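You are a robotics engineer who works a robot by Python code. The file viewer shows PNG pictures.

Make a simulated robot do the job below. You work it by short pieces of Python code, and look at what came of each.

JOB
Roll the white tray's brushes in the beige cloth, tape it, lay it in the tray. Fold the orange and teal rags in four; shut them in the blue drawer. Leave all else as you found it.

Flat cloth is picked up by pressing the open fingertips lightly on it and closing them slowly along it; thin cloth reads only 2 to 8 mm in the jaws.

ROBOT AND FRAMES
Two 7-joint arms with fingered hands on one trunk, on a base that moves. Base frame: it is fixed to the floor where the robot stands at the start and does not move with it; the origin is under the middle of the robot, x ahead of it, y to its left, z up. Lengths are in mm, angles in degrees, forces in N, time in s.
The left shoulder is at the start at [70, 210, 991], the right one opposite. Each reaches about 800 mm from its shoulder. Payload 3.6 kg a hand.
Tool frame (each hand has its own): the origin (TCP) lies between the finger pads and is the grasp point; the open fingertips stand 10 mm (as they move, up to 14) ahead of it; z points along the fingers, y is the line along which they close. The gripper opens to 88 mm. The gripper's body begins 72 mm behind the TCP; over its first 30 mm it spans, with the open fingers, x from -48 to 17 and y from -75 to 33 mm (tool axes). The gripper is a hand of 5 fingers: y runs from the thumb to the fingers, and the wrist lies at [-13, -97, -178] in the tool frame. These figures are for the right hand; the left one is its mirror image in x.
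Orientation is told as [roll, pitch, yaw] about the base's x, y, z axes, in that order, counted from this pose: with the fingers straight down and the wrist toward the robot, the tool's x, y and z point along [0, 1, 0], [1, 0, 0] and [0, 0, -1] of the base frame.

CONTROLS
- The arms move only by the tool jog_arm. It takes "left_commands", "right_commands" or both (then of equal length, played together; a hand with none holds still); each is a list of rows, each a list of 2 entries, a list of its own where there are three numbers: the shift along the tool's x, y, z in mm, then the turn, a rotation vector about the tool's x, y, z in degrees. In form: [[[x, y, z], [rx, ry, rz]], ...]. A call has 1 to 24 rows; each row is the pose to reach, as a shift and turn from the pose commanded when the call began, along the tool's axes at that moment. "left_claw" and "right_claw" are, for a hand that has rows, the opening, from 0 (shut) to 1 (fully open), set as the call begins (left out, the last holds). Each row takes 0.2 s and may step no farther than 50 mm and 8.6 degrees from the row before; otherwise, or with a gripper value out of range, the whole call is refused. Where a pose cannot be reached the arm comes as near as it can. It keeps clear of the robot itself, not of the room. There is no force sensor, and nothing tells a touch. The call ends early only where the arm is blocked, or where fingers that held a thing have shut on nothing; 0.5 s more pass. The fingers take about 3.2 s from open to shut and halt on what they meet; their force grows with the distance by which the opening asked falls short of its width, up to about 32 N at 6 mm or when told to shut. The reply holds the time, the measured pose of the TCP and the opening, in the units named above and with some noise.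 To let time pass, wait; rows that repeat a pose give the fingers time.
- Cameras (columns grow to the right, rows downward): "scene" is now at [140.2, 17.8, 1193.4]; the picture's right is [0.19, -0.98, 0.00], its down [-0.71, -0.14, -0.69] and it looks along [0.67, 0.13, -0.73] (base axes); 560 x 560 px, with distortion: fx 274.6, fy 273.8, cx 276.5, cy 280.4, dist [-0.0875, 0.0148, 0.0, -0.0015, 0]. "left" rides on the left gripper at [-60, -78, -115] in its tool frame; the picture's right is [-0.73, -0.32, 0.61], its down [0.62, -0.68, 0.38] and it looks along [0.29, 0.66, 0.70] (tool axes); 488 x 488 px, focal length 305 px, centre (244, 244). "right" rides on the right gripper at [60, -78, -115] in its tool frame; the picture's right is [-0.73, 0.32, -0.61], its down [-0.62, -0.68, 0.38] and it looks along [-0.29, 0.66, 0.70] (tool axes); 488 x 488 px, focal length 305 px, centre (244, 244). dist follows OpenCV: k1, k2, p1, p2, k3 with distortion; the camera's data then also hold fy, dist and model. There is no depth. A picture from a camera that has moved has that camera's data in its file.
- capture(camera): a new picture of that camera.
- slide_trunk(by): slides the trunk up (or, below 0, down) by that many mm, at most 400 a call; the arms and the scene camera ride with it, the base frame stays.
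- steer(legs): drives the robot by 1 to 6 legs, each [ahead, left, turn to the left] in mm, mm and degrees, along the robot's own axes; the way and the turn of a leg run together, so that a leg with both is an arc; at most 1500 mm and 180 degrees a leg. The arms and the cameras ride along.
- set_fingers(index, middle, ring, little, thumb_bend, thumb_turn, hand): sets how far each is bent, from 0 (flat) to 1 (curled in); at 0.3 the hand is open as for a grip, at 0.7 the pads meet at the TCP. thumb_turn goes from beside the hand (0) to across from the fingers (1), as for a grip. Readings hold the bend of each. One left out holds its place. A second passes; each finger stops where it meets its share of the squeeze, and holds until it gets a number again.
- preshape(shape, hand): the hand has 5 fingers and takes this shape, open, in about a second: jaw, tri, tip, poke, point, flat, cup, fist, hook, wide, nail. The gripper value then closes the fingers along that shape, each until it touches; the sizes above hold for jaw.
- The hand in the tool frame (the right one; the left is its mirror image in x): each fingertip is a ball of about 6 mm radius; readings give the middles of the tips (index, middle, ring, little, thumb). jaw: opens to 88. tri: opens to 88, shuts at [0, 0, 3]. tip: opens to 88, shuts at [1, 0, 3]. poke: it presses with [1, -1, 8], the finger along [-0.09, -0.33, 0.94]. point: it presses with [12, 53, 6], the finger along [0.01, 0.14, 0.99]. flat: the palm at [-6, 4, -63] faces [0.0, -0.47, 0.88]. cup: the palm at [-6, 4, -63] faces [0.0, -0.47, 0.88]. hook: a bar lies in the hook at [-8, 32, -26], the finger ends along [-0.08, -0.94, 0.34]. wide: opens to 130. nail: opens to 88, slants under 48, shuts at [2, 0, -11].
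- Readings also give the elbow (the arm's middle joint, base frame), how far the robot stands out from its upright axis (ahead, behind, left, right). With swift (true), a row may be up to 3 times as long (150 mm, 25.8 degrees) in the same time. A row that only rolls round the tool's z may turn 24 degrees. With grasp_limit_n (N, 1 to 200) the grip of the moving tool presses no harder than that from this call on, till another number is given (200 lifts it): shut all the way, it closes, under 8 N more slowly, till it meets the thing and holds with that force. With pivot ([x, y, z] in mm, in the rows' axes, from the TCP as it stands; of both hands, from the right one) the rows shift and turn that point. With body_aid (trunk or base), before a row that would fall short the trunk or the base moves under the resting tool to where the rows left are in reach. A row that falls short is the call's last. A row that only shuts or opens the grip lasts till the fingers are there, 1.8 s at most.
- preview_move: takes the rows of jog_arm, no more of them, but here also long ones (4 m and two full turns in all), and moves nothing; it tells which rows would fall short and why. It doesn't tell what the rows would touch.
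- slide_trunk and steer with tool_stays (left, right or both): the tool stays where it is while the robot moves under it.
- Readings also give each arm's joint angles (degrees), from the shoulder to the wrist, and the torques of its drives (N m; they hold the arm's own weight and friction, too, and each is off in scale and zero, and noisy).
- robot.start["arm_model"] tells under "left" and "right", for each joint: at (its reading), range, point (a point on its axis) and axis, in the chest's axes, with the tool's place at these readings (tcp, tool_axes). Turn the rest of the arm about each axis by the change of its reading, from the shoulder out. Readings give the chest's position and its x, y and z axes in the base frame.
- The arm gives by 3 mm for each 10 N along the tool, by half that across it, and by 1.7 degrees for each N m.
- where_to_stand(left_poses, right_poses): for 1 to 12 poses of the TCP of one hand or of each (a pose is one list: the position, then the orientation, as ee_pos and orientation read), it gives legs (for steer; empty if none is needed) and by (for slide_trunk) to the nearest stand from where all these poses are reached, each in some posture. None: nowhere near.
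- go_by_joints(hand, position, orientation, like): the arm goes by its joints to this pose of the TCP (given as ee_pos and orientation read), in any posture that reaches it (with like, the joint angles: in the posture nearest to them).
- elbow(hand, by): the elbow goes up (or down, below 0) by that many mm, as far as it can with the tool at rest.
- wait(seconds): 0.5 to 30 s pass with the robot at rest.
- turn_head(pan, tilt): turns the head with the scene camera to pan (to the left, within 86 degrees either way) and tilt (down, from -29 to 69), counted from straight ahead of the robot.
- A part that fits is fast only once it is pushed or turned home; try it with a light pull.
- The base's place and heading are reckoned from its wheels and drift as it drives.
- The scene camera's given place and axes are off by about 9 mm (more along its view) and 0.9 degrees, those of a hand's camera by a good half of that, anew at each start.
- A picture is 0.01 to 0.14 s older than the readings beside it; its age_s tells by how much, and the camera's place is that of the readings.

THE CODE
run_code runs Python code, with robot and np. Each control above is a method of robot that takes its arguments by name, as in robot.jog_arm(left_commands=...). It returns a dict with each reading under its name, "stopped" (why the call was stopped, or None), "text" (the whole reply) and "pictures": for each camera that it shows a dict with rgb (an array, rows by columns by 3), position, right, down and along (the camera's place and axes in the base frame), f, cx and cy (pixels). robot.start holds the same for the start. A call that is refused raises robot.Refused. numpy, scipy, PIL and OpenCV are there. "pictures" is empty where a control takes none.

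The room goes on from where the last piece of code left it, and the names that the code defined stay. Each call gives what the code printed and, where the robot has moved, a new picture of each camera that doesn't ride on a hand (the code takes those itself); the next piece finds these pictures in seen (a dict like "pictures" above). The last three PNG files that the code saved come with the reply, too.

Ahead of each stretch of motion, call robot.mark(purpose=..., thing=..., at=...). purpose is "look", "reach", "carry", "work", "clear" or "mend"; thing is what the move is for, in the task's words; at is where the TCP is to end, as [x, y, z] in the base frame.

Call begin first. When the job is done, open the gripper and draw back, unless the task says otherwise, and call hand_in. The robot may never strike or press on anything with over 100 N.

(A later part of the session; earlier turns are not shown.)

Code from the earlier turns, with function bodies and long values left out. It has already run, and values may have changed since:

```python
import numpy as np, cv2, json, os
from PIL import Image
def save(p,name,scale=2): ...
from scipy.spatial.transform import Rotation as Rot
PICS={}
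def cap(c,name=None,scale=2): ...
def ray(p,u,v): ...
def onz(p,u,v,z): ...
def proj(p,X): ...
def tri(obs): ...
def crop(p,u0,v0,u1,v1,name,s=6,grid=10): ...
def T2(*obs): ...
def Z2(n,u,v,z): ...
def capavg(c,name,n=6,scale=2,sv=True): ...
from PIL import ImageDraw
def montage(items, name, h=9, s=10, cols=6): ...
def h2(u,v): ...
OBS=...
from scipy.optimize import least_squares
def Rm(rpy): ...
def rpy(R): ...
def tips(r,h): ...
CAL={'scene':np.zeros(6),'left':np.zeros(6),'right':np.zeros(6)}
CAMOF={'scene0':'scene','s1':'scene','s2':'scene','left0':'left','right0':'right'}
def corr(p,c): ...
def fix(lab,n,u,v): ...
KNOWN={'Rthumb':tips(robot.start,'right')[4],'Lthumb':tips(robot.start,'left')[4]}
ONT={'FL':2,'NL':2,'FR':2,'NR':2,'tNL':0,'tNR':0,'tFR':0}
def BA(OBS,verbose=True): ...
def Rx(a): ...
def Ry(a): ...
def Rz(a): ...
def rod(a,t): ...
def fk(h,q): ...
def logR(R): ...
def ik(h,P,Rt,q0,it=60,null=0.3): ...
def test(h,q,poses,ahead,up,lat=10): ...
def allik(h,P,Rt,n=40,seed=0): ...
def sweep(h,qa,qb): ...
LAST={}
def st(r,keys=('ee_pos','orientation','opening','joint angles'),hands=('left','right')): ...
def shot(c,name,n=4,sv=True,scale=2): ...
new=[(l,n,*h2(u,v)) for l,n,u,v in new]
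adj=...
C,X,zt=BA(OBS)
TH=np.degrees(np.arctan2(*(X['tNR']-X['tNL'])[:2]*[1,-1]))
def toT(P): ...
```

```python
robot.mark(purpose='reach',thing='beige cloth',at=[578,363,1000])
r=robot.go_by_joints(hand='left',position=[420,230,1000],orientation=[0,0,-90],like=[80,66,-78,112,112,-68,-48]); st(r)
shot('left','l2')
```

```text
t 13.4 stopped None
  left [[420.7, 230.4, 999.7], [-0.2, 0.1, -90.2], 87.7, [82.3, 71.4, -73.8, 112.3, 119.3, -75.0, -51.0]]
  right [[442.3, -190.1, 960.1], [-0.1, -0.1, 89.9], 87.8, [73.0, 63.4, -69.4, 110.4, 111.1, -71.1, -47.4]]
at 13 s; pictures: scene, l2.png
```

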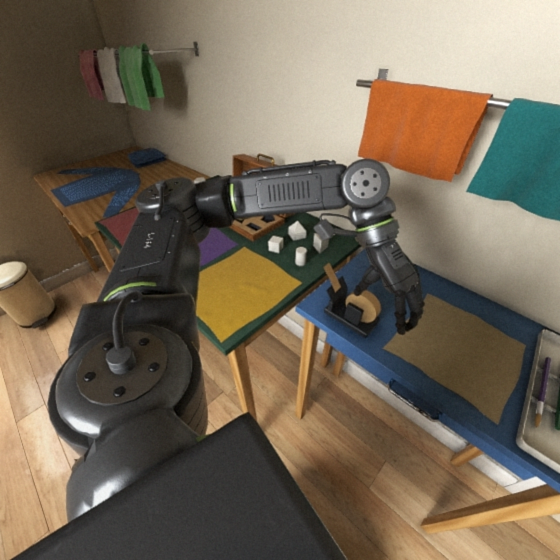

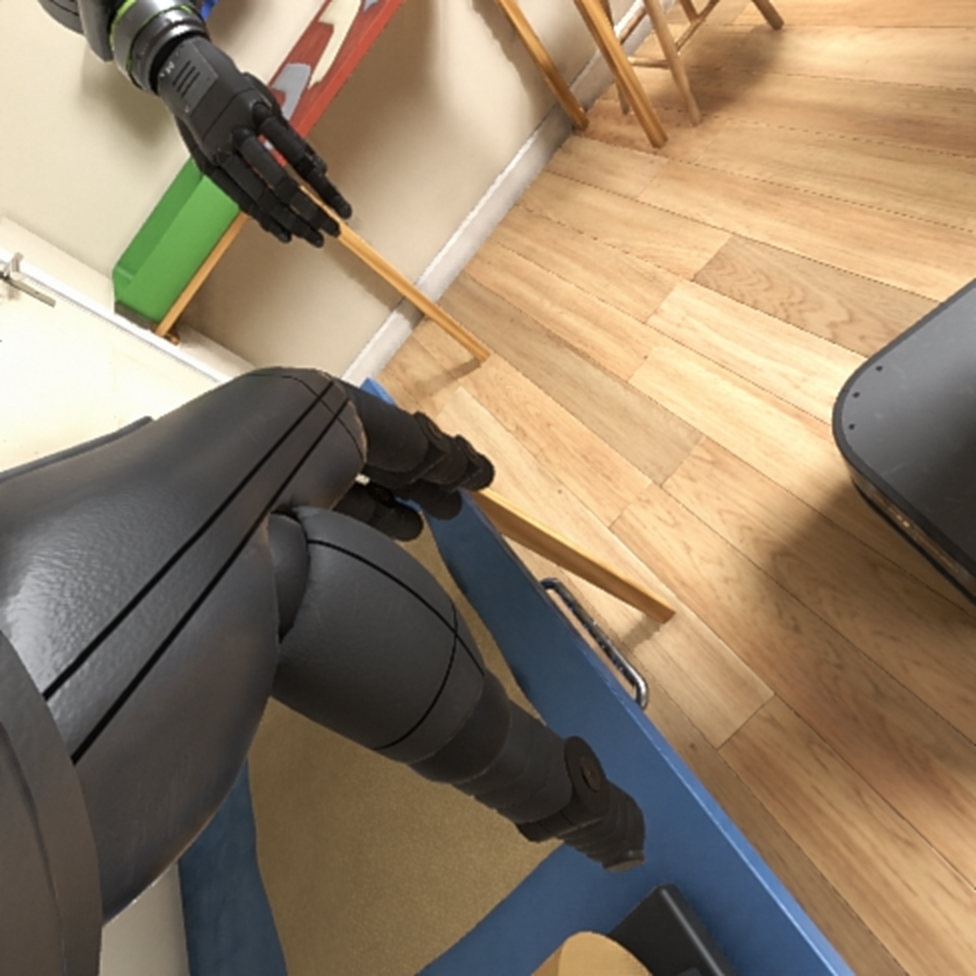

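```python
robot.mark(purpose='reach',thing="white tray's brushes",at=[685,-45,960])
r=robot.steer(legs=[[218,32,11.5]]); st(r); print(r['robot x, y, heading'],r['chest position'],r['stands out'])
r=robot.turn_head(pan=0,tilt=58); st(r)
shot('scene','s4'); shot('right','r2'); shot('left','l3')
```

```text
t 16.0 stopped None
  left [[578.9, 366.1, 999.8], [-0.1, 0.1, -78.1], 87.7, [82.2, 71.5, -73.8, 112.6, 119.3, -74.9, -50.9]]
  right [[687.9, -40.4, 960.3], [0.1, 0.0, 101.9], 87.8, [73.1, 63.3, -69.5, 110.4, 111.2, -71.3, -47.2]]
[220.4, 55.0, 12.0] [218.7, 54.5, 1140.7] [500.0, 270.0, 560.0, 540.0]
t 17.6 stopped None
  left [[579.5, 366.2, 999.6], [-0.2, 0.1, -78.1], 87.7, [82.2, 71.5, -73.8, 112.6, 119.3, -74.9, -50.9]]
  right [[688.4, -40.2, 960.1], [0.1, 0.0, 101.9], 87.8, [73.1, 63.3, -69.5, 110.3, 111.2, -71.3, -47.3]]
at 18 s; pictures: scene, s4.png, r2.png, l3.png
```

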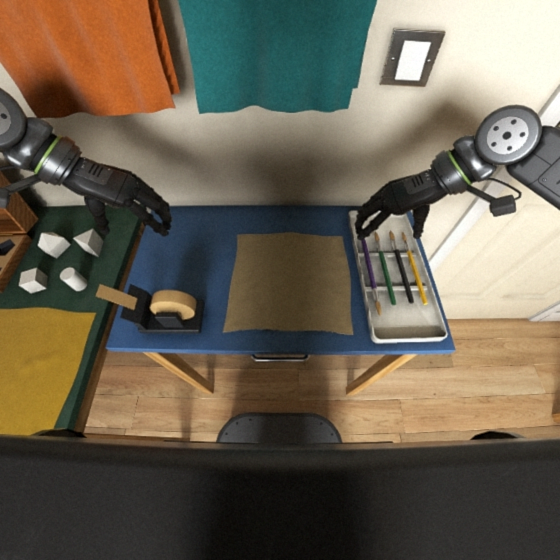

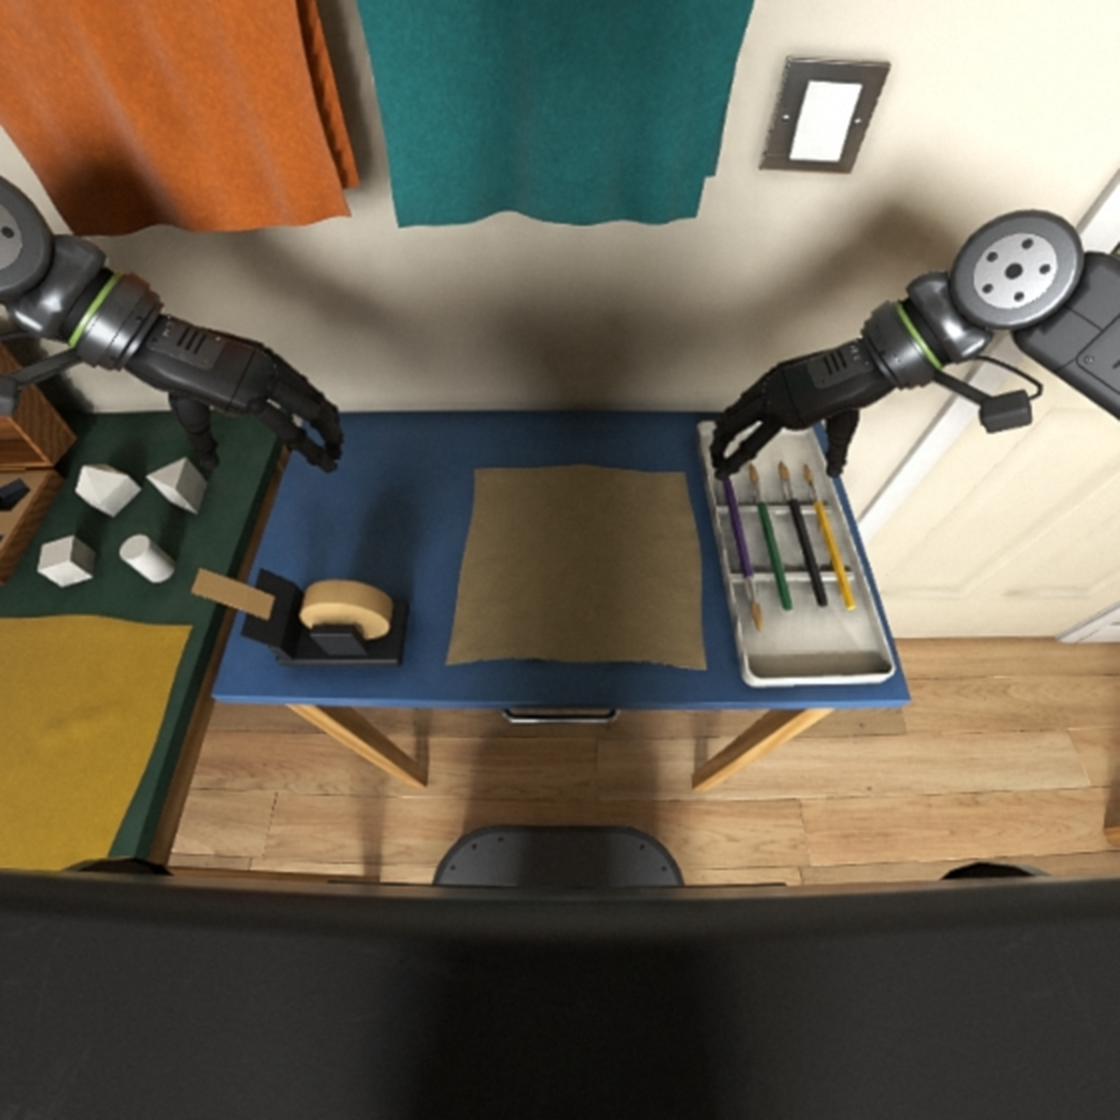

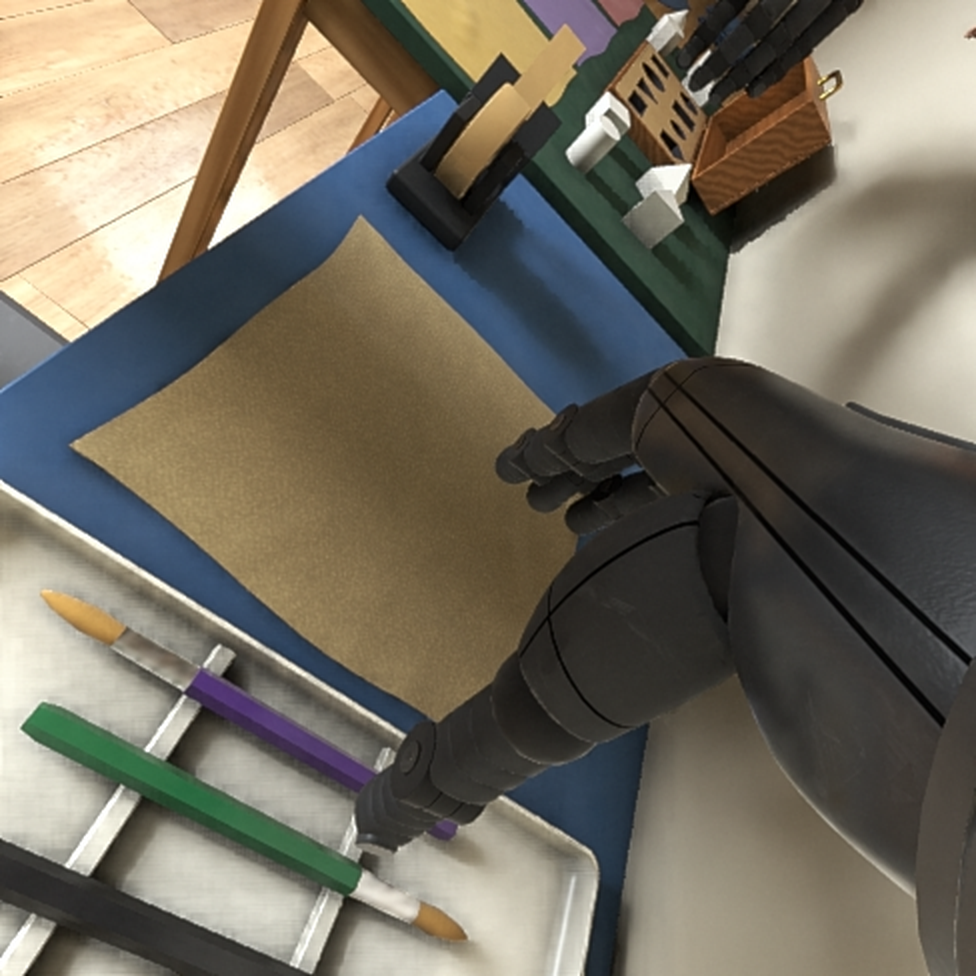

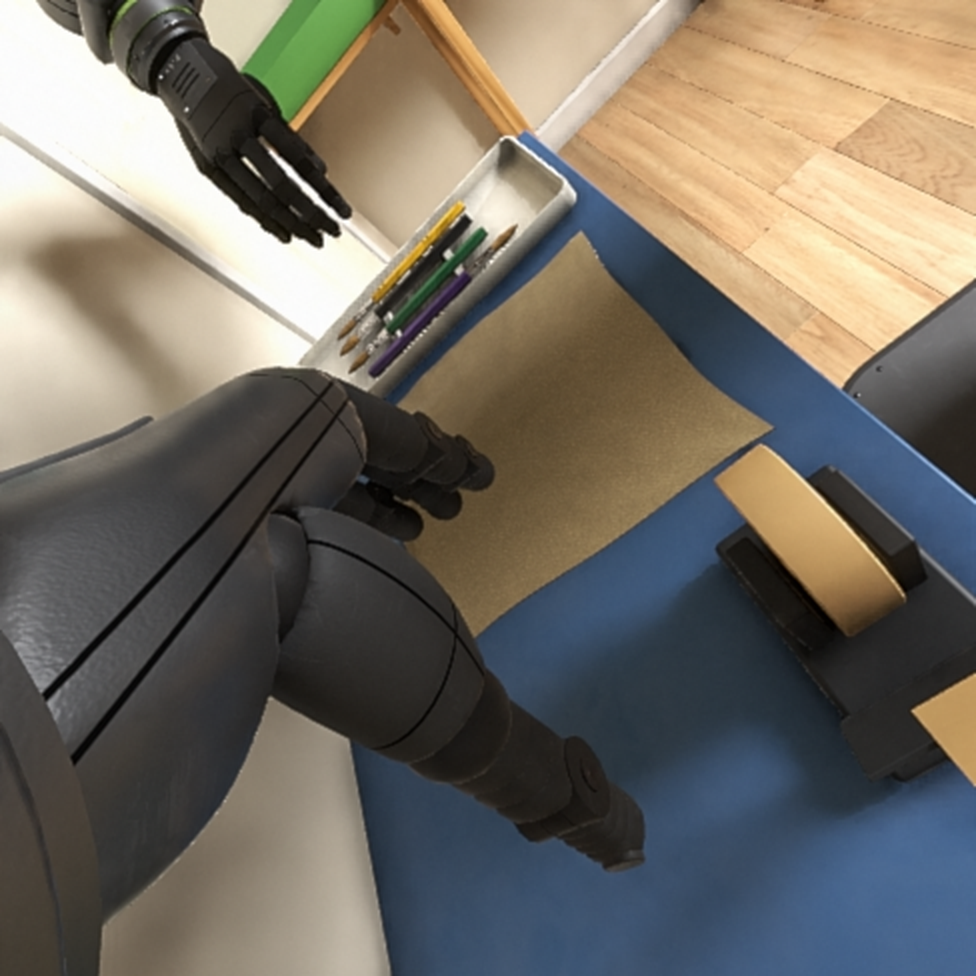

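```python
new=[('FL','s4',475,468),('FR','s4',686,472),('NR','s4',707,670),('NL','s4',445,665),('tNL','s4',213,694),('tNR','s4',910,699),
('ptip','s4',759,632),('gtip','s4',751,463),('ktip','s4',782,461),('ytip','s4',806,463),('tp1','s4',191,592),('tp2','s4',199,568),('tp3','s4',268,620),('tp4','s4',274,596),
('oBR','s4',351,215),('tBL','s4',399,227),
('NL','r2',360,214),('NR','r2',70,445),('ptip','r2',41,593),('gtip','r2',468,938),('tNL','r2',444,90),('tp1','r2',567,25),('tp2','r2',587,47),
('NL','l3',774,428),('NR','l3',581,231),('ptip','l3',517,225),('gtip','l3',350,371),('ktip','l3',340,354),('ytip','l3',338,338),('tNR','l3',524,131),('tp4','l3',912,711)]
new=[(l,n,*h2(u,v)) for l,n,u,v in new]
montage(new,'c1.png')
```

```text
at 18 s; pictures: c1.png
```

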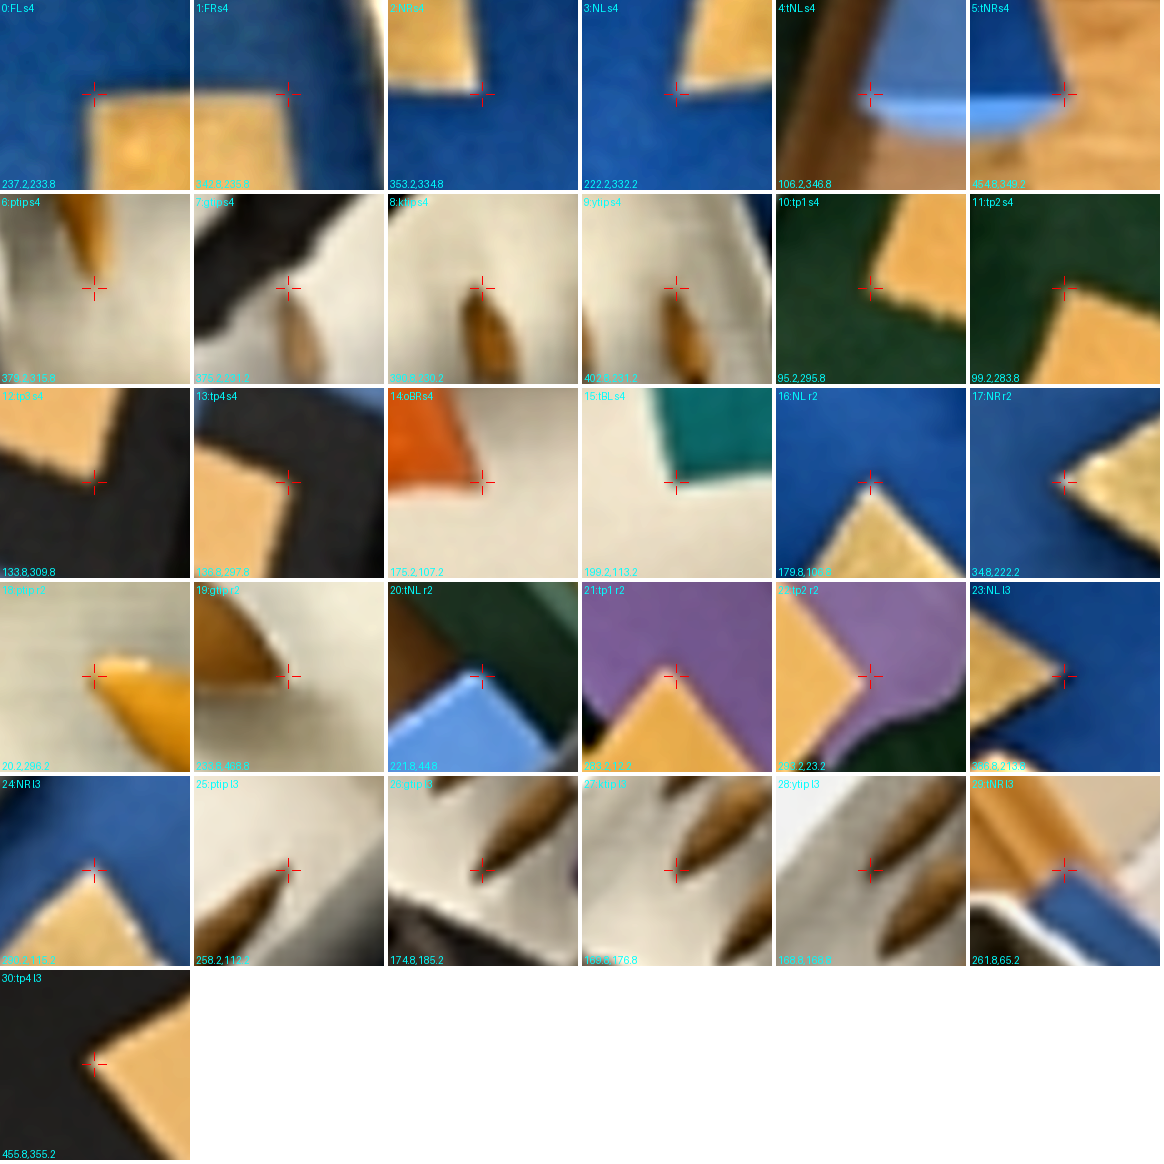

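```python
adj={0:(-.7,0),1:(-.3,-.3),4:(-1,.5),5:(0,.4),6:(.3,-.5),7:(0,.3),8:(-.6,0),9:(-.6,.2),10:(-.3,0),11:(0,-.4),12:(.4,0),13:(.6,0),14:(0,.8),15:(-.3,.6),17:(-.6,0),18:(-.3,-.3),19:(0,.6),20:(-.5,-.5),21:(-1,-1),22:(.2,.7),24:(0,-.6),26:(-.7,1),27:(0,.8),28:(-.3,.5),30:(-.6,0)}
for i,(l,n,u,v) in enumerate(new):
    a=adj.get(i,(0,0)); fix(l,n,u+a[0],v+a[1])
STANCE={n:0 for n in PICS}; STANCE.update(s4=1,r2=1,l3=1); CUR=1
def se2(p,d):
    R=Rz(d[2]); c=np.array([600,50,0.]); q=dict(p); q['position']=R@(p['position']-c)+c+[d[0],d[1],0]
    for k in('right','down','along'): q[k]=R@p[k]
    return q
def BA(OBS,verbose=True,show=None):
    labs=sorted(set(o[0] for o in OBS)); cams=['scene','left','right']
    sts=sorted(set(STANCE.get(o[1],CUR) for o in OBS)-{CUR}); n0=19+3*len(sts)
    X0=[KNOWN[l] if l in KNOWN else tri([(corr(PICS[n],CAL[CAMOF[n]]),u,v) for a,n,u,v in OBS if a==l])[0] for l in labs]
    x0=np.concatenate([np.concatenate([CAL[c] for c in cams]),[800],np.zeros(3*len(sts)),np.ravel(X0)])
    sig={'scene':np.array([4,4,7,.55,.55,.55]),'left':np.array([2.5,2.5,4,.33,.33,.33]),'right':np.array([2.5,2.5,4,.33,.33,.33])}
    def f(x):
        C={c:x[6*i:6*i+6] for i,c in enumerate(cams)}; X=dict(zip(labs,x[n0:].reshape(-1,3)))
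        D={s:x[19+3*i:22+3*i] for i,s in enumerate(sts)}; D[CUR]=np.zeros(3)
        P={n:se2(corr(PICS[n],C[CAMOF[n]]),D[STANCE.get(n,CUR)]) for n in set(o[1] for o in OBS)}
        r=[(proj(P[n],X[l])-[u,v])/.6 for l,n,u,v in OBS]
        r+=[C[c]/sig[c] for c in cams]+[D[s]/[20,20,2] for s in sts]
        c=np.array([600,50,0.])
        r+=[(X[l]-(Rz(D[0][2])@(KNOWN[l]-c)+c+[D[0][0],D[0][1],0]))/1.5 for l in KNOWN if l in X]
        r+=[[(X[l][2]-x[18]-ONT[l])/1.0] for l in ONT if l in X]
        return np.concatenate(r)
    s=least_squares(f,x0,loss='soft_l1',x_scale='jac')
    sd=np.sqrt(np.diag(np.linalg.inv(s.jac.T@s.jac)))
    C={c:s.x[6*i:6*i+6] for i,c in enumerate(cams)}; X=dict(zip(labs,s.x[n0:].reshape(-1,3)))
    for i,c in enumerate(cams): print(c,C[c],sd[6*i:6*i+6])
    print('table z',s.x[18],sd[18],'drift',s.x[19:n0]); res=s.fun[:2*len(OBS)].reshape(-1,2)*.6
    print('rms',np.sqrt((res**2).mean()),[(o[:2],r.round(1)) for o,r in zip(OBS,res) if np.abs(r).max()>1.2])
    return C,X,s.x[18]
C,X,zt=BA(OBS); CAL.update(C)
TH=np.degrees(np.arctan2(*(X['tNR']-X['tNL'])[:2]*[1,-1])); print('table heading',TH)
def toB(P): return Rz(TH)@np.array(P,float)
for l in X: 
    if l not in KNOWN: print(l,toT(X[l]).round(1))
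def CP(n):
    "calibrated picture in table axes"
    q=corr(PICS[n],CAL[CAMOF[n]])
    for k in('position','right','down','along'): q[k]=toT(q[k])
    return q
def T2(*obs): return tri([(CP(n),*h2(u,v)) for n,u,v in obs])
def Z2(n,u,v,z): return onz(CP(n),*h2(u,v),z)
def ortho(n,z,u0,u1,v0,v1,name=None,s=3,grid=20,marks=()):
    p=CP(n); us=np.arange(u1,u0,-1/s); vs=np.arange(v1,v0,-1/s); U,V=np.meshgrid(us,vs,indexing='ij')
    Xw=np.stack([U,V,np.full_like(U,z)],-1)-p['position']; x=Xw@p['right']/(Xw@p['along']); y=Xw@p['down']/(Xw@p['along'])
    if 'dist' in p:
        k1,k2,p1,p2,k3=p['dist']; r2=x*x+y*y; q=1+k1*r2+k2*r2*r2+k3*r2**3
        x,y=x*q+2*p1*x*y+p2*(r2+2*x*x), y*q+p1*(r2+2*y*y)+2*p2*x*y
    im=cv2.remap(p['rgb'],(p['f']*x+p['cx']).astype(np.float32),(p.get('fy',p['f'])*y+p['cy']).astype(np.float32),cv2.INTER_CUBIC)
    raw=im.copy(); im=Image.fromarray(im); d=ImageDraw.Draw(im,'RGBA')
    for u in range(int(np.ceil(u0/grid))*grid,u1,grid):
        d.line([0,(u1-u)*s,im.width,(u1-u)*s],fill=(255,255,255,50)); d.text((2,(u1-u)*s-11),str(u),fill=(255,60,60))
    for v in range(int(np.ceil(v0/grid))*grid,v1,grid):
        d.line([(v1-v)*s,0,(v1-v)*s,im.height],fill=(255,255,255,50)); d.text(((v1-v)*s+2,2),str(v),fill=(255,60,60))
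    for m in marks: d.ellipse([(v1-m[1])*s-3,(u1-m[0])*s-3,(v1-m[1])*s+3,(u1-m[0])*s+3],outline=(255,0,0))
    if name: im.save(name)
    return raw
ortho('s4',817,520,900,-350,-100,'c1.png'); ortho('r2',817,520,900,-350,-100,'c2.png')
```

```text
scene [ 1.99  0.7   8.03 -0.85 -0.65  0.05] [0.85 0.8  0.5  0.08 0.07 0.04]
left [-5.31 -2.72 -2.42 -0.12 -0.06  0.05] [0.68 0.72 0.73 0.09 0.08 0.08]
right [ 2.31 -1.28 -4.61 -0.26  0.15  0.05] [0.81 0.63 0.64 0.09 0.11 0.07]
table z 799.4061591408897 0.9690869677358933 drift [1.93 0.69 0.22]
rms 0.35579068990054785 [(('tNL', 's3'), array([ 0.2, -1.8]))]
table heading 11.784194776259167
FL [799.3 115.  801.8]
FR [ 794.9 -144.4  801. ]
NL [546.  122.6 801.4]
NR [ 541.6 -136.3  803.1]
gtip [ 798.2 -222.1  815.8]
ktip [ 802.3 -260.   815.6]
oBR [ 788.8  169.2 1113. ]
ptip [ 576.6 -192.7  816. ]
tBL [ 784.9  133.5 1104.2]
tFR [ 901.3 -339.4  799.2]
tNL [509.1 357.4 799.3]
tNR [ 509.1 -340.1  798.7]
tp1 [561.8 322.  923.4]
tp2 [586.  322.3 923.9]
tp3 [561.6 278.4 868.3]
tp4 [587.  279.5 867.6]
ytip [ 798.6 -289.8  815.8]
at 18 s; pictures: c1.png, c2.png
```

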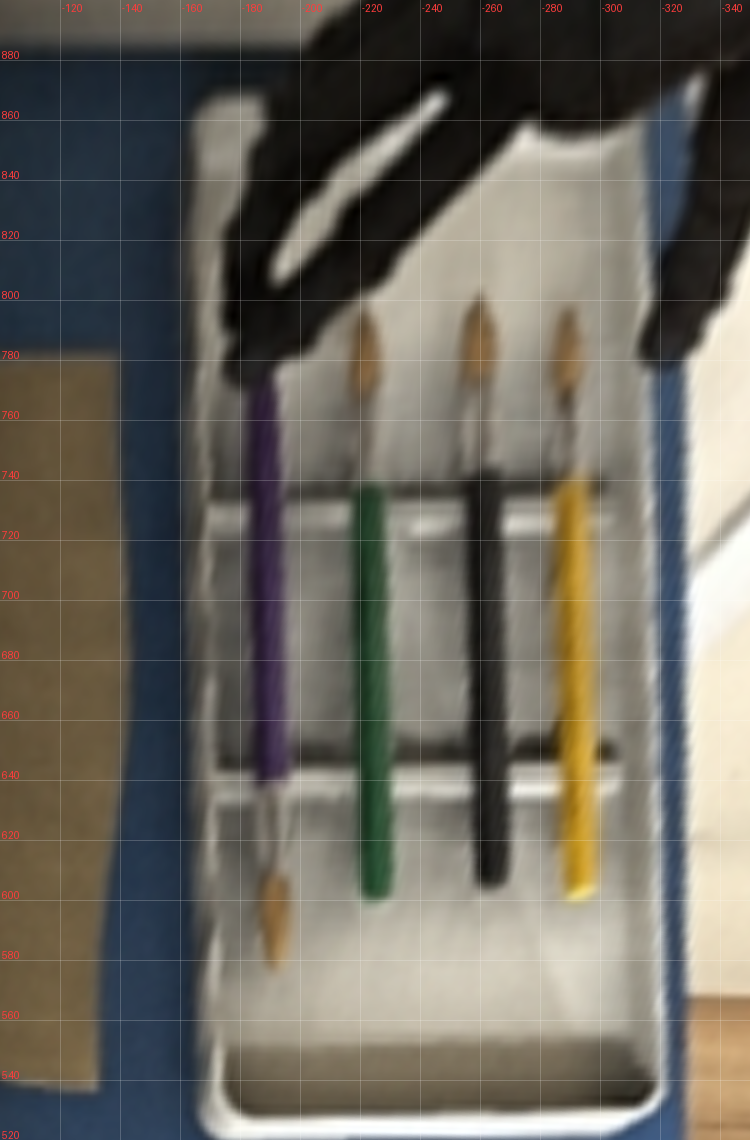

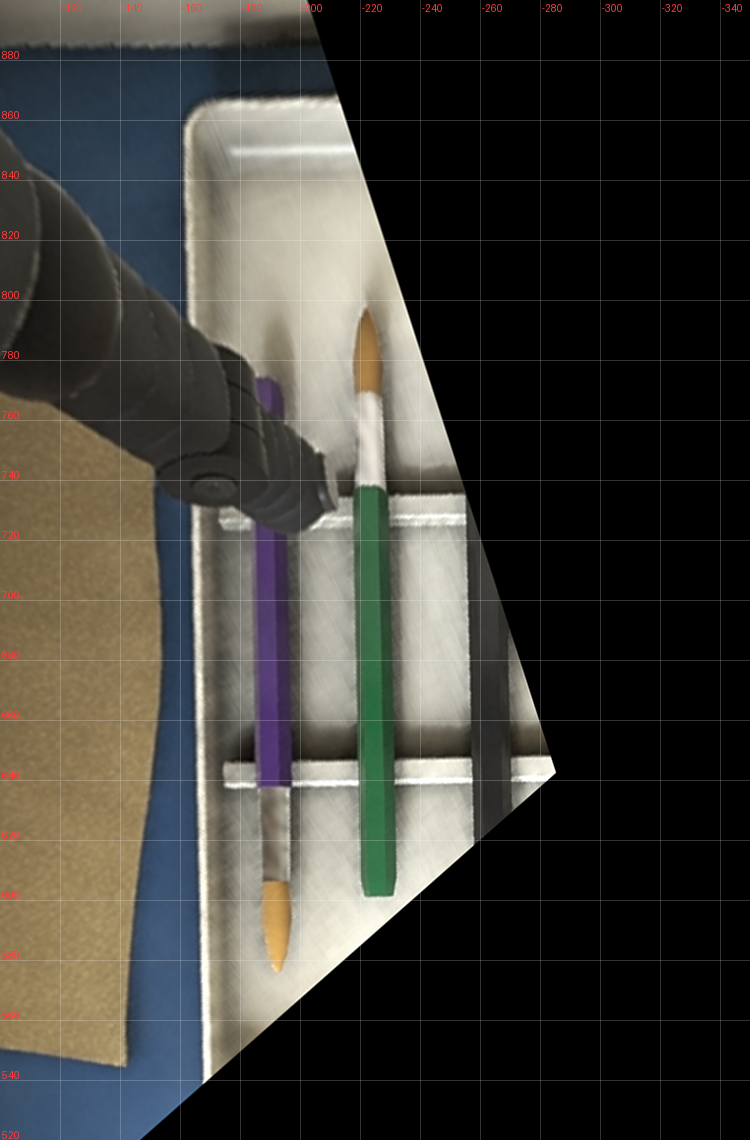

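```python
from scipy.interpolate import PchipInterpolator
from scipy.spatial.transform import Slerp
CMD={}
def meas(h,r=None):
    r=r or LAST
    return toT(r[h+'_ee_pos']), Rz(-TH)@Rm(r[h+'_orientation'])
def read(n=5):
    rs=[robot.capture(camera='scene') for _ in range(n)]
    r=dict(rs[-1])
    if 'left_ee_pos' not in r: return None
    for k in r:
        if k.endswith(('ee_pos','orientation','torques','opening')): r[k]=np.mean([q[k] for q in rs],0)
    LAST.update({k:v for k,v in r.items() if k not in('pictures','text')}); return r
def sync(*hs):
    read()
    for h in hs or ('left','right'): CMD[h]=meas(h)
def show(r=None,hands=('left','right')):
    if r is not None:
        LAST.update({k:v for k,v in r.items() if k not in('pictures','text')}); print('t',r['clock'],'stopped',r['stopped'])
    for h in hands:
        p,R=meas(h); print(' ',h,p.round(1),rpy(R).round(1),'open',np.round(LAST[h+'_opening'],1),'err',(p-CMD[h][0]).round(1),'q',np.round(LAST[h+'_joint angles']).astype(int))
def tipsT(h):
    p,R=meas(h); return p+np.array(LAST[h+'_fingertips'])@R.T
def dense(h,wps,N=400):
    Ps=np.array([CMD[h][0]]+[np.array(w[0],float) for w in wps]); Rs=[CMD[h][1]]
    for w in wps: Rs.append(w[1] if w[1] is not None else Rs[-1])
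    return Ps,Rs
def path(W,v=40,w=7.5,n=None,ease=True):
    "W: {hand:[(pos,R),...]} equal lengths; smooth monotone spline through the waypoints"
    D={h:dense(h,W[h]) for h in W}; K=len(next(iter(W.values())))
    seg=np.array([max(max(np.linalg.norm(D[h][0][i+1]-D[h][0][i])/v,np.degrees(np.linalg.norm(logR(D[h][1][i+1]@D[h][1][i].T)))/w) for h in D) for i in range(K)])+1e-3
    s=np.concatenate([[0],np.cumsum(seg**.7)]); ss=np.linspace(0,s[-1],600); F={}
    for h in D:
        Ps,Rs=D[h]; rv=np.array([logR(R@Rs[0].T) for R in Rs])
        F[h]=(PchipInterpolator(s,Ps),PchipInterpolator(s,rv),Rs[0])
    ds=np.max([np.maximum(np.linalg.norm(np.diff(F[h][0](ss),axis=0),axis=1)/v,np.degrees(np.linalg.norm(np.diff(F[h][1](ss),axis=0),axis=1))/w) for h in F],0)+1e-9
    L=np.concatenate([[0],np.cumsum(ds)])
    if n is None: n=int(np.ceil(L[-1]+(2 if ease else 0)))
    n=max(n,1); wt=np.ones(n)
    if ease and n>=4: wt[0]=.45; wt[1]=.85; wt[-1]=.25; wt[-2]=.65
    t=np.interp(np.cumsum(wt)/wt.sum()*L[-1],L,ss)
    return {h:[(F[h][0](x),Rot.from_rotvec(F[h][1](x)).as_matrix()@F[h][2]) for x in t] for h in F}
def rows_of(h,poses):
    p0,R0_=CMD[h]; return [[(R0_.T@(p-p0)).round(2).tolist(),np.degrees(logR(R0_.T@R)).round(3).tolist()] for p,R in poses]
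def play(T,claw=None,quiet=False,**kw):
    n=len(next(iter(T.values()))); k=int(np.ceil(n/24)); m=int(np.ceil(n/k))
    for i in range(0,n,m):
        a={h+'_commands':rows_of(h,T[h][i:i+m]) for h in T}
        if claw and i==0: a.update({h+'_claw':float(np.clip(c/88,0,1)) for h,c in claw.items()})
        r=robot.jog_arm(**a,**kw); LAST.update({k_:v_ for k_,v_ in r.items() if k_ not in('pictures','text')})
        for h in T: CMD[h]=T[h][i:i+m][-1]
        if r['stopped']:
            print('STOPPED',r['stopped']); show(r,list(T)); sync(*T); raise RuntimeError(r['stopped'])
    if not quiet: show(r,list(T))
    return r
def go(claw=None,v=40,w=7.5,n=None,ease=True,quiet=False,kw={},**W): return play(path(W,v,w,n,ease),claw,quiet,**kw)
def grip(n=1,quiet=False,kw={},**c): return play({h:[CMD[h]]*n for h in c},c,quiet,**kw)
def mark(purpose,thing,P): robot.mark(purpose=purpose,thing=thing,at=toB(P).round(0).tolist())
def prev(**W):
    return robot.preview_move(**{h+'_commands':rows_of(h,W[h]) for h in W})['text']
r=robot.capture(camera='scene'); print(list(r.keys())); print(r['text'])
sync(); show()
mark('reach',"white tray's brushes",[685,-192,818])
r=robot.preshape(shape='tri',hand='right'); show(r); print(r['right_fingertips'],r['right_bend'])
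```

```text
['stopped', 'text', 'taken', 'pictures']
taken
  left [642.1 240.1 999.6] [ -0.2   0.1 -89.9] open 87.7 err [0. 0. 0.] q [ 82  72 -74 113 119 -75 -51]
  right [ 665.7 -179.9  960.1] [ 0.1  0.  90.1] open 87.8 err [0. 0. 0.] q [ 73  63 -70 110 111 -71 -47]
t 18.5 stopped None
  left [642.1 240.1 999.6] [ -0.2   0.1 -89.9] open 87.7 err [0. 0. 0.] q [ 82  72 -74 113 119 -75 -51]
  right [ 665.7 -179.9  960.1] [ 0.1  0.  90.1] open 86.4 err [0. 0. 0.] q [ 73  63 -70 110 111 -71 -47]
[[7.2, 49.2, 2.8], [-7.7, 49.9, 2.7], [-20.7, -7.3, -41.6], [-30.9, -6.7, -46.6], [0.4, -50.3, 0.7]] [0.31, 0.3, 0.92, 0.92, 0.3, 0.97]
at 19 s; pictures: scene
```

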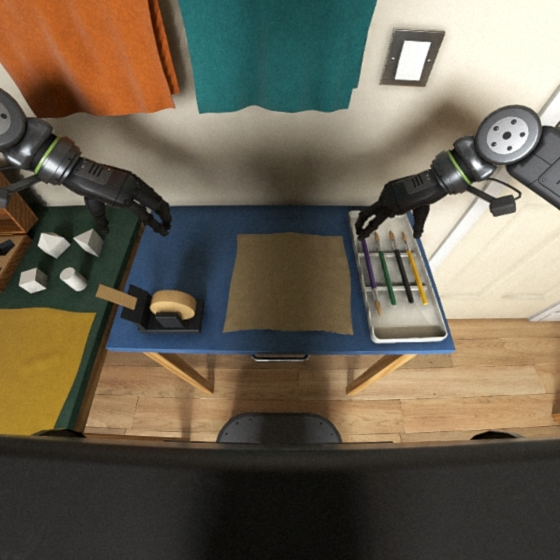

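```python
def read(n=1): return None
np.set_printoptions(precision=1,suppress=True,linewidth=160)
RB=Rm([0,0,91.1])
r=go(right=[([680,-191.5,848],RB)],claw={'right':20},n=11)
print(r['right_fingertips']); print(tipsT('right'))
shot('right','r3'); ortho('r3',816,600,760,-270,-130,'c1.png',s=5,grid=10)
```

```text
t 21.2 stopped None
  right [ 679.9 -191.3  847.6] [ 0.  0. 91.] open 18.4 err [-0.1  0.2 -0.4] q [ 61  60 -73 102 106 -63 -60]
[[6.6, 14.9, 3.3], [-7.1, 15.4, 2.7], [-21.1, -5.5, -46.4], [-29.3, -7.2, -51.5], [0.5, -16.8, 2.8]]
[[ 673.  -176.5  844.3]
 [ 686.7 -175.8  844.9]
 [ 701.1 -196.4  894. ]
 [ 709.3 -198.   899.1]
 [ 679.7 -208.1  844.8]]
at 21 s; pictures: scene, r3.png, c1.png
```

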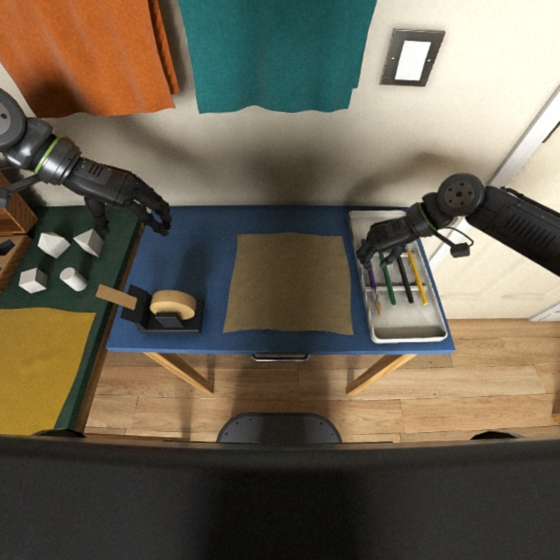

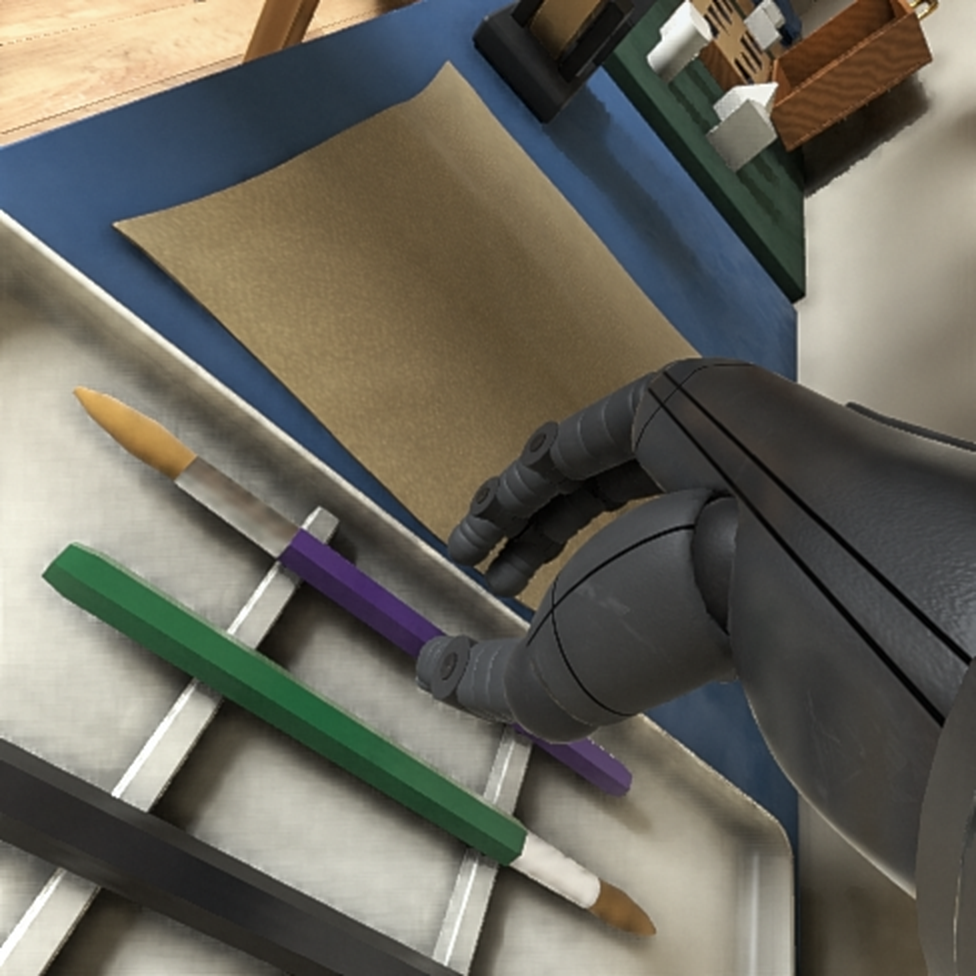

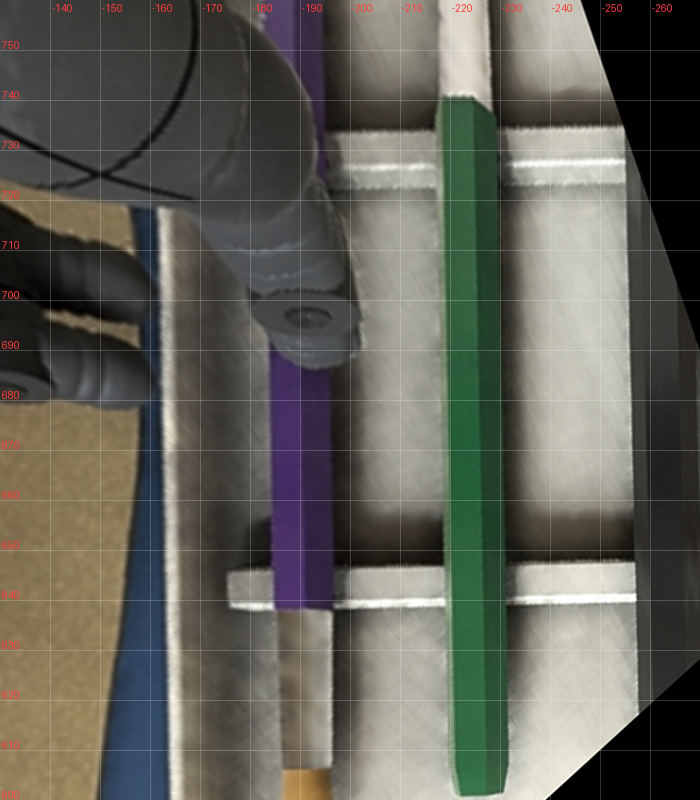

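```python
print(T2(('r2',40.4,592.4),('r3',75,389)),T2(('r2',468,939),('r3',655,932)),T2(('r2',360,214),('r3',449,60)),T2(('r2',69,445),('r3',112,224)))
r=go(right=[([680,-189.8,818.5],RB)],v=12)
r=grip(right=0,kw=dict(grasp_limit_n=6)); print(r['right_fingertips'])
mark('carry','purple brush',[675,-22,811])
r=go(right=[([680,-189.8,850],RB)],v=15)
shot('right','r4')
```

```text
(array([ 576.5, -192.9,  817.3]), [0.2, 0.2]) (array([ 798.9, -221.8,  815.7]), [0.1, 0.1]) (array([546.4, 122.1, 803.1]), [0.5, 0.5]) (array([ 541.9, -136. ,  804. ]), [0.1, 0.1])
t 22.7 stopped None
  right [ 679.8 -191.4  823.5] [-0.3 -0.4 91. ] open 18.2 err [-0.2 -1.6  5. ] q [ 60  59 -76 100 106 -60 -63]
t 24.1 stopped None
  right [ 680.1 -189.5  822.6] [-0.2 -0.2 90.9] open 2.7 err [0.1 0.3 4.1] q [ 60  59 -76 100 106 -60 -63]
[[8.5, 8.6, 4.1], [-8.0, 6.9, 3.2], [-21.2, -6.2, -50.2], [-30.6, -6.6, -54.4], [0.9, -9.6, 2.5]]
STOPPED stopped in row 5 (right hand): the held thing left the tool; the commanded pose is now the measured one
t 25.7 stopped stopped in row 5 (right hand): the held thing left the tool; the commanded pose is now the measured one
  right [ 680.1 -189.6  849.9] [ 0.  0. 91.] open 0.0 err [ 0.1  0.2 -0.1] q [ 62  60 -74 102 106 -62 -60]
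Traceback (most recent call last):
  File "code21", line 6, in <module>
    r=go(right=[([680,-189.8,850],RB)],v=15)
  File "code19", line 57, in go
    def go(claw=None,v=40,w=7.5,n=None,ease=True,quiet=False,kw={},**W): return play(path(W,v,w,n,ease),claw,quiet,**kw)
                                                                                ~~~~^^^^^^^^^^^^^^^^^^^^^^^^^^^^^^^^^^^^
  File "code19", line 54, in play
    print('STOPPED',r['stopped']); show(r,list(T)); sync(*T); raise RuntimeError(r['stopped'])
                                                              ^^^^^^^^^^^^^^^^^^^^^^^^^^^^^^^^
RuntimeError: stopped in row 5 (right hand): the held thing left the tool; the commanded pose is now the measured one
at 26 s; pictures: scene
```

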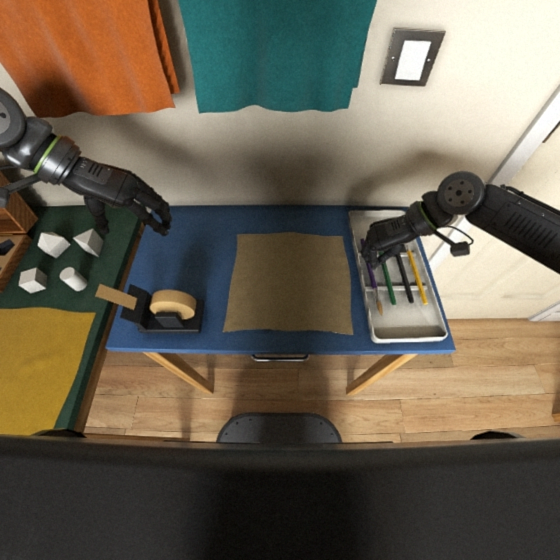

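```python
shot('right','r4'); shot('left','l4'); shot('scene','s5',sv=False)
ortho('r4',816,560,860,-270,-130,'c1.png',s=4,grid=10)
print(LAST['right_fingertips'])
```

```text
[[7.5, 2.6, 2.9], [-6.4, 3.4, 3.2], [-21.2, -5.9, -48.6], [-29.7, -7.4, -53.6], [-0.4, -3.3, 3.7]]
at 33 s; pictures: r4.png, l4.png, c1.png
```

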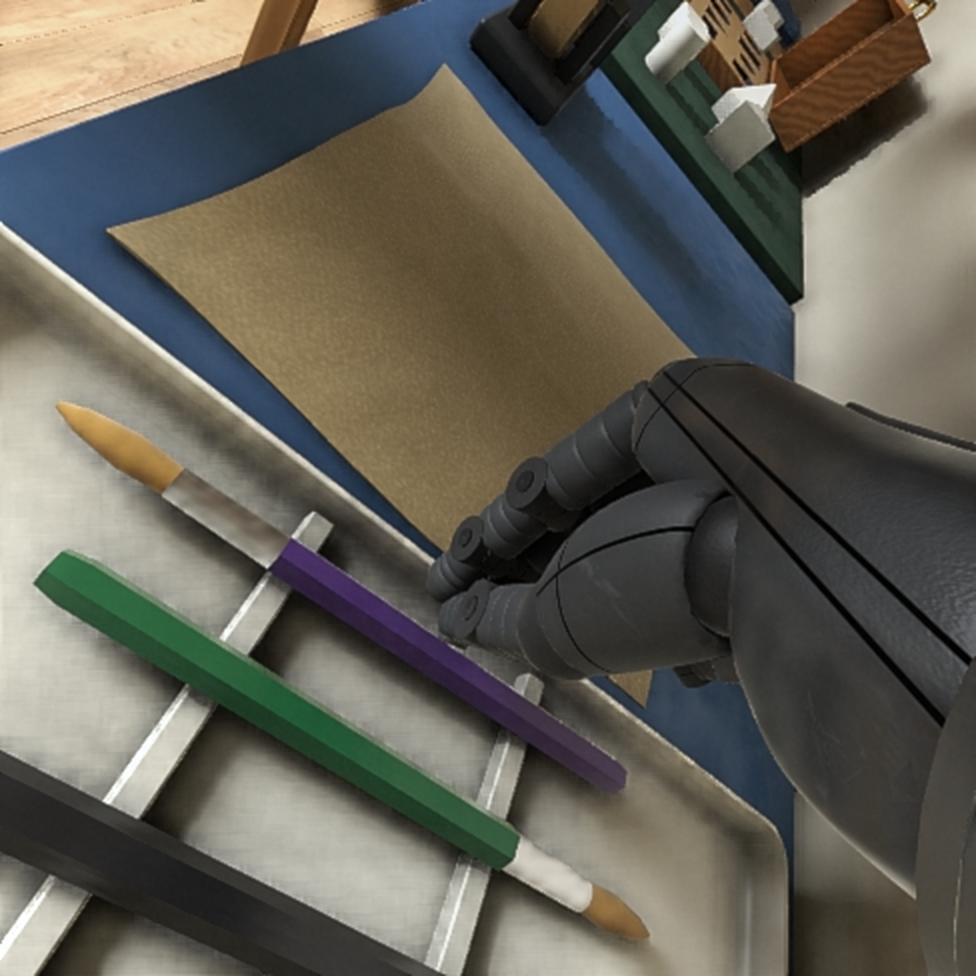

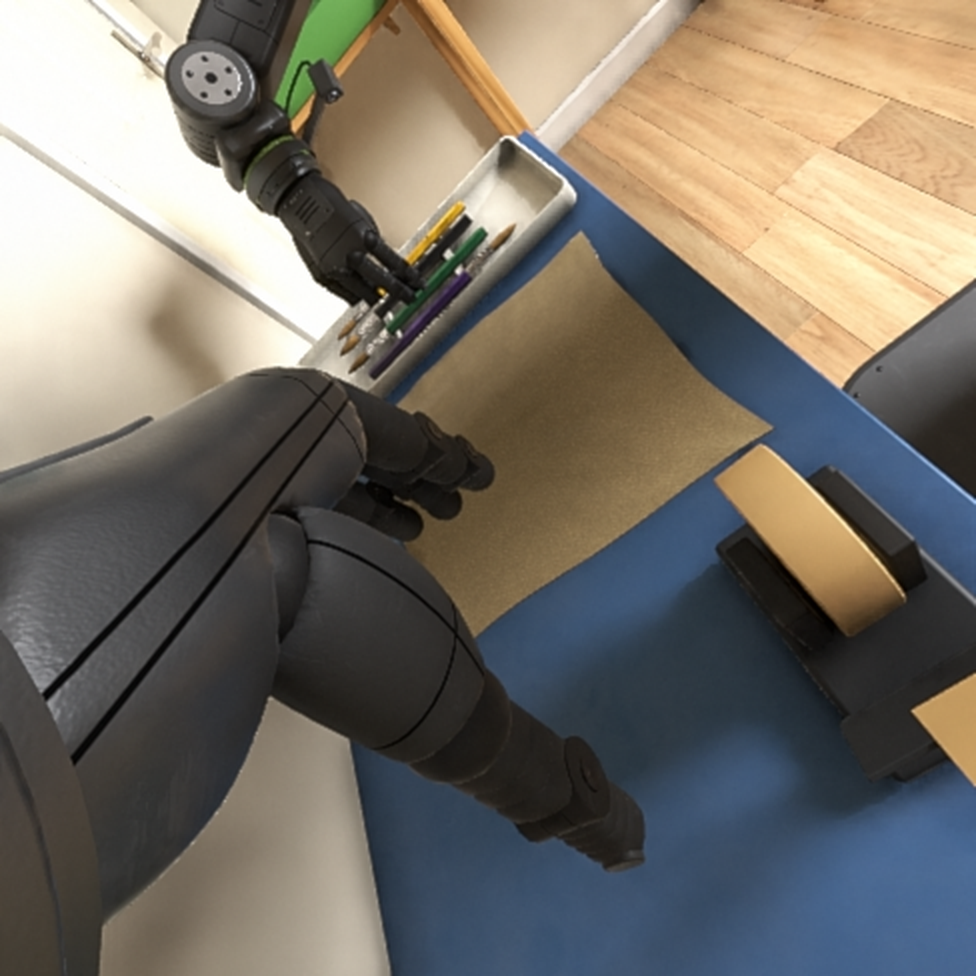

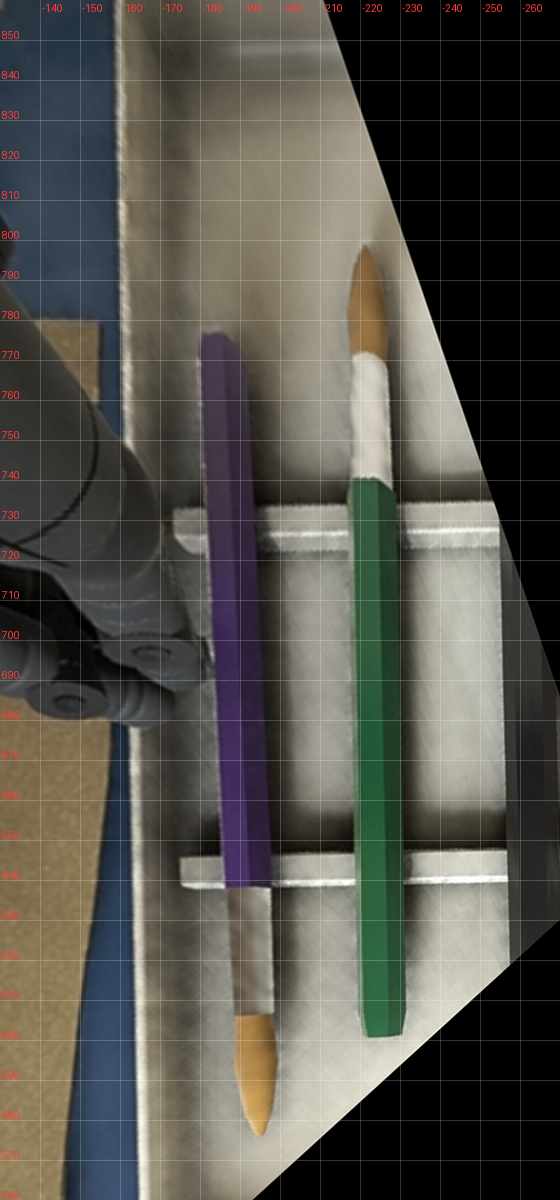

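```python
def overlay(n,pts,name,box=None,s=5,lines=()):
    p=CP(n); box=box or (0,0,p['rgb'].shape[1],p['rgb'].shape[0]); u0,v0,u1,v1=box
    im=Image.fromarray(p['rgb']).crop(box).resize(((u1-u0)*s,(v1-v0)*s),Image.BICUBIC); d=ImageDraw.Draw(im)
    f=lambda P:(proj(p,P)-[u0,v0]+.5)*s
    for P,c in pts:
        x,y=f(P); d.ellipse([x-2,y-2,x+2,y+2],fill=c)
    for A,B,c in lines: d.line([*f(A),*f(B)],fill=c)
    im.save(name)
pts=[]
for u in range(540,860,20):
    v=-165.5+(u-680)*.019
    pts+=[([u,v,821],'red'),([u,v,830],'yellow'),([u,v,800],'cyan')]
overlay('l3',pts,'c1.png',(170,55,310,210),7); overlay('r3',pts,'c2.png',(0,80,260,340),4); overlay('s4',pts,'c3.png',(335,200,460,355),7)
```

```text
at 33 s; pictures: c1.png, c2.png, c3.png
```

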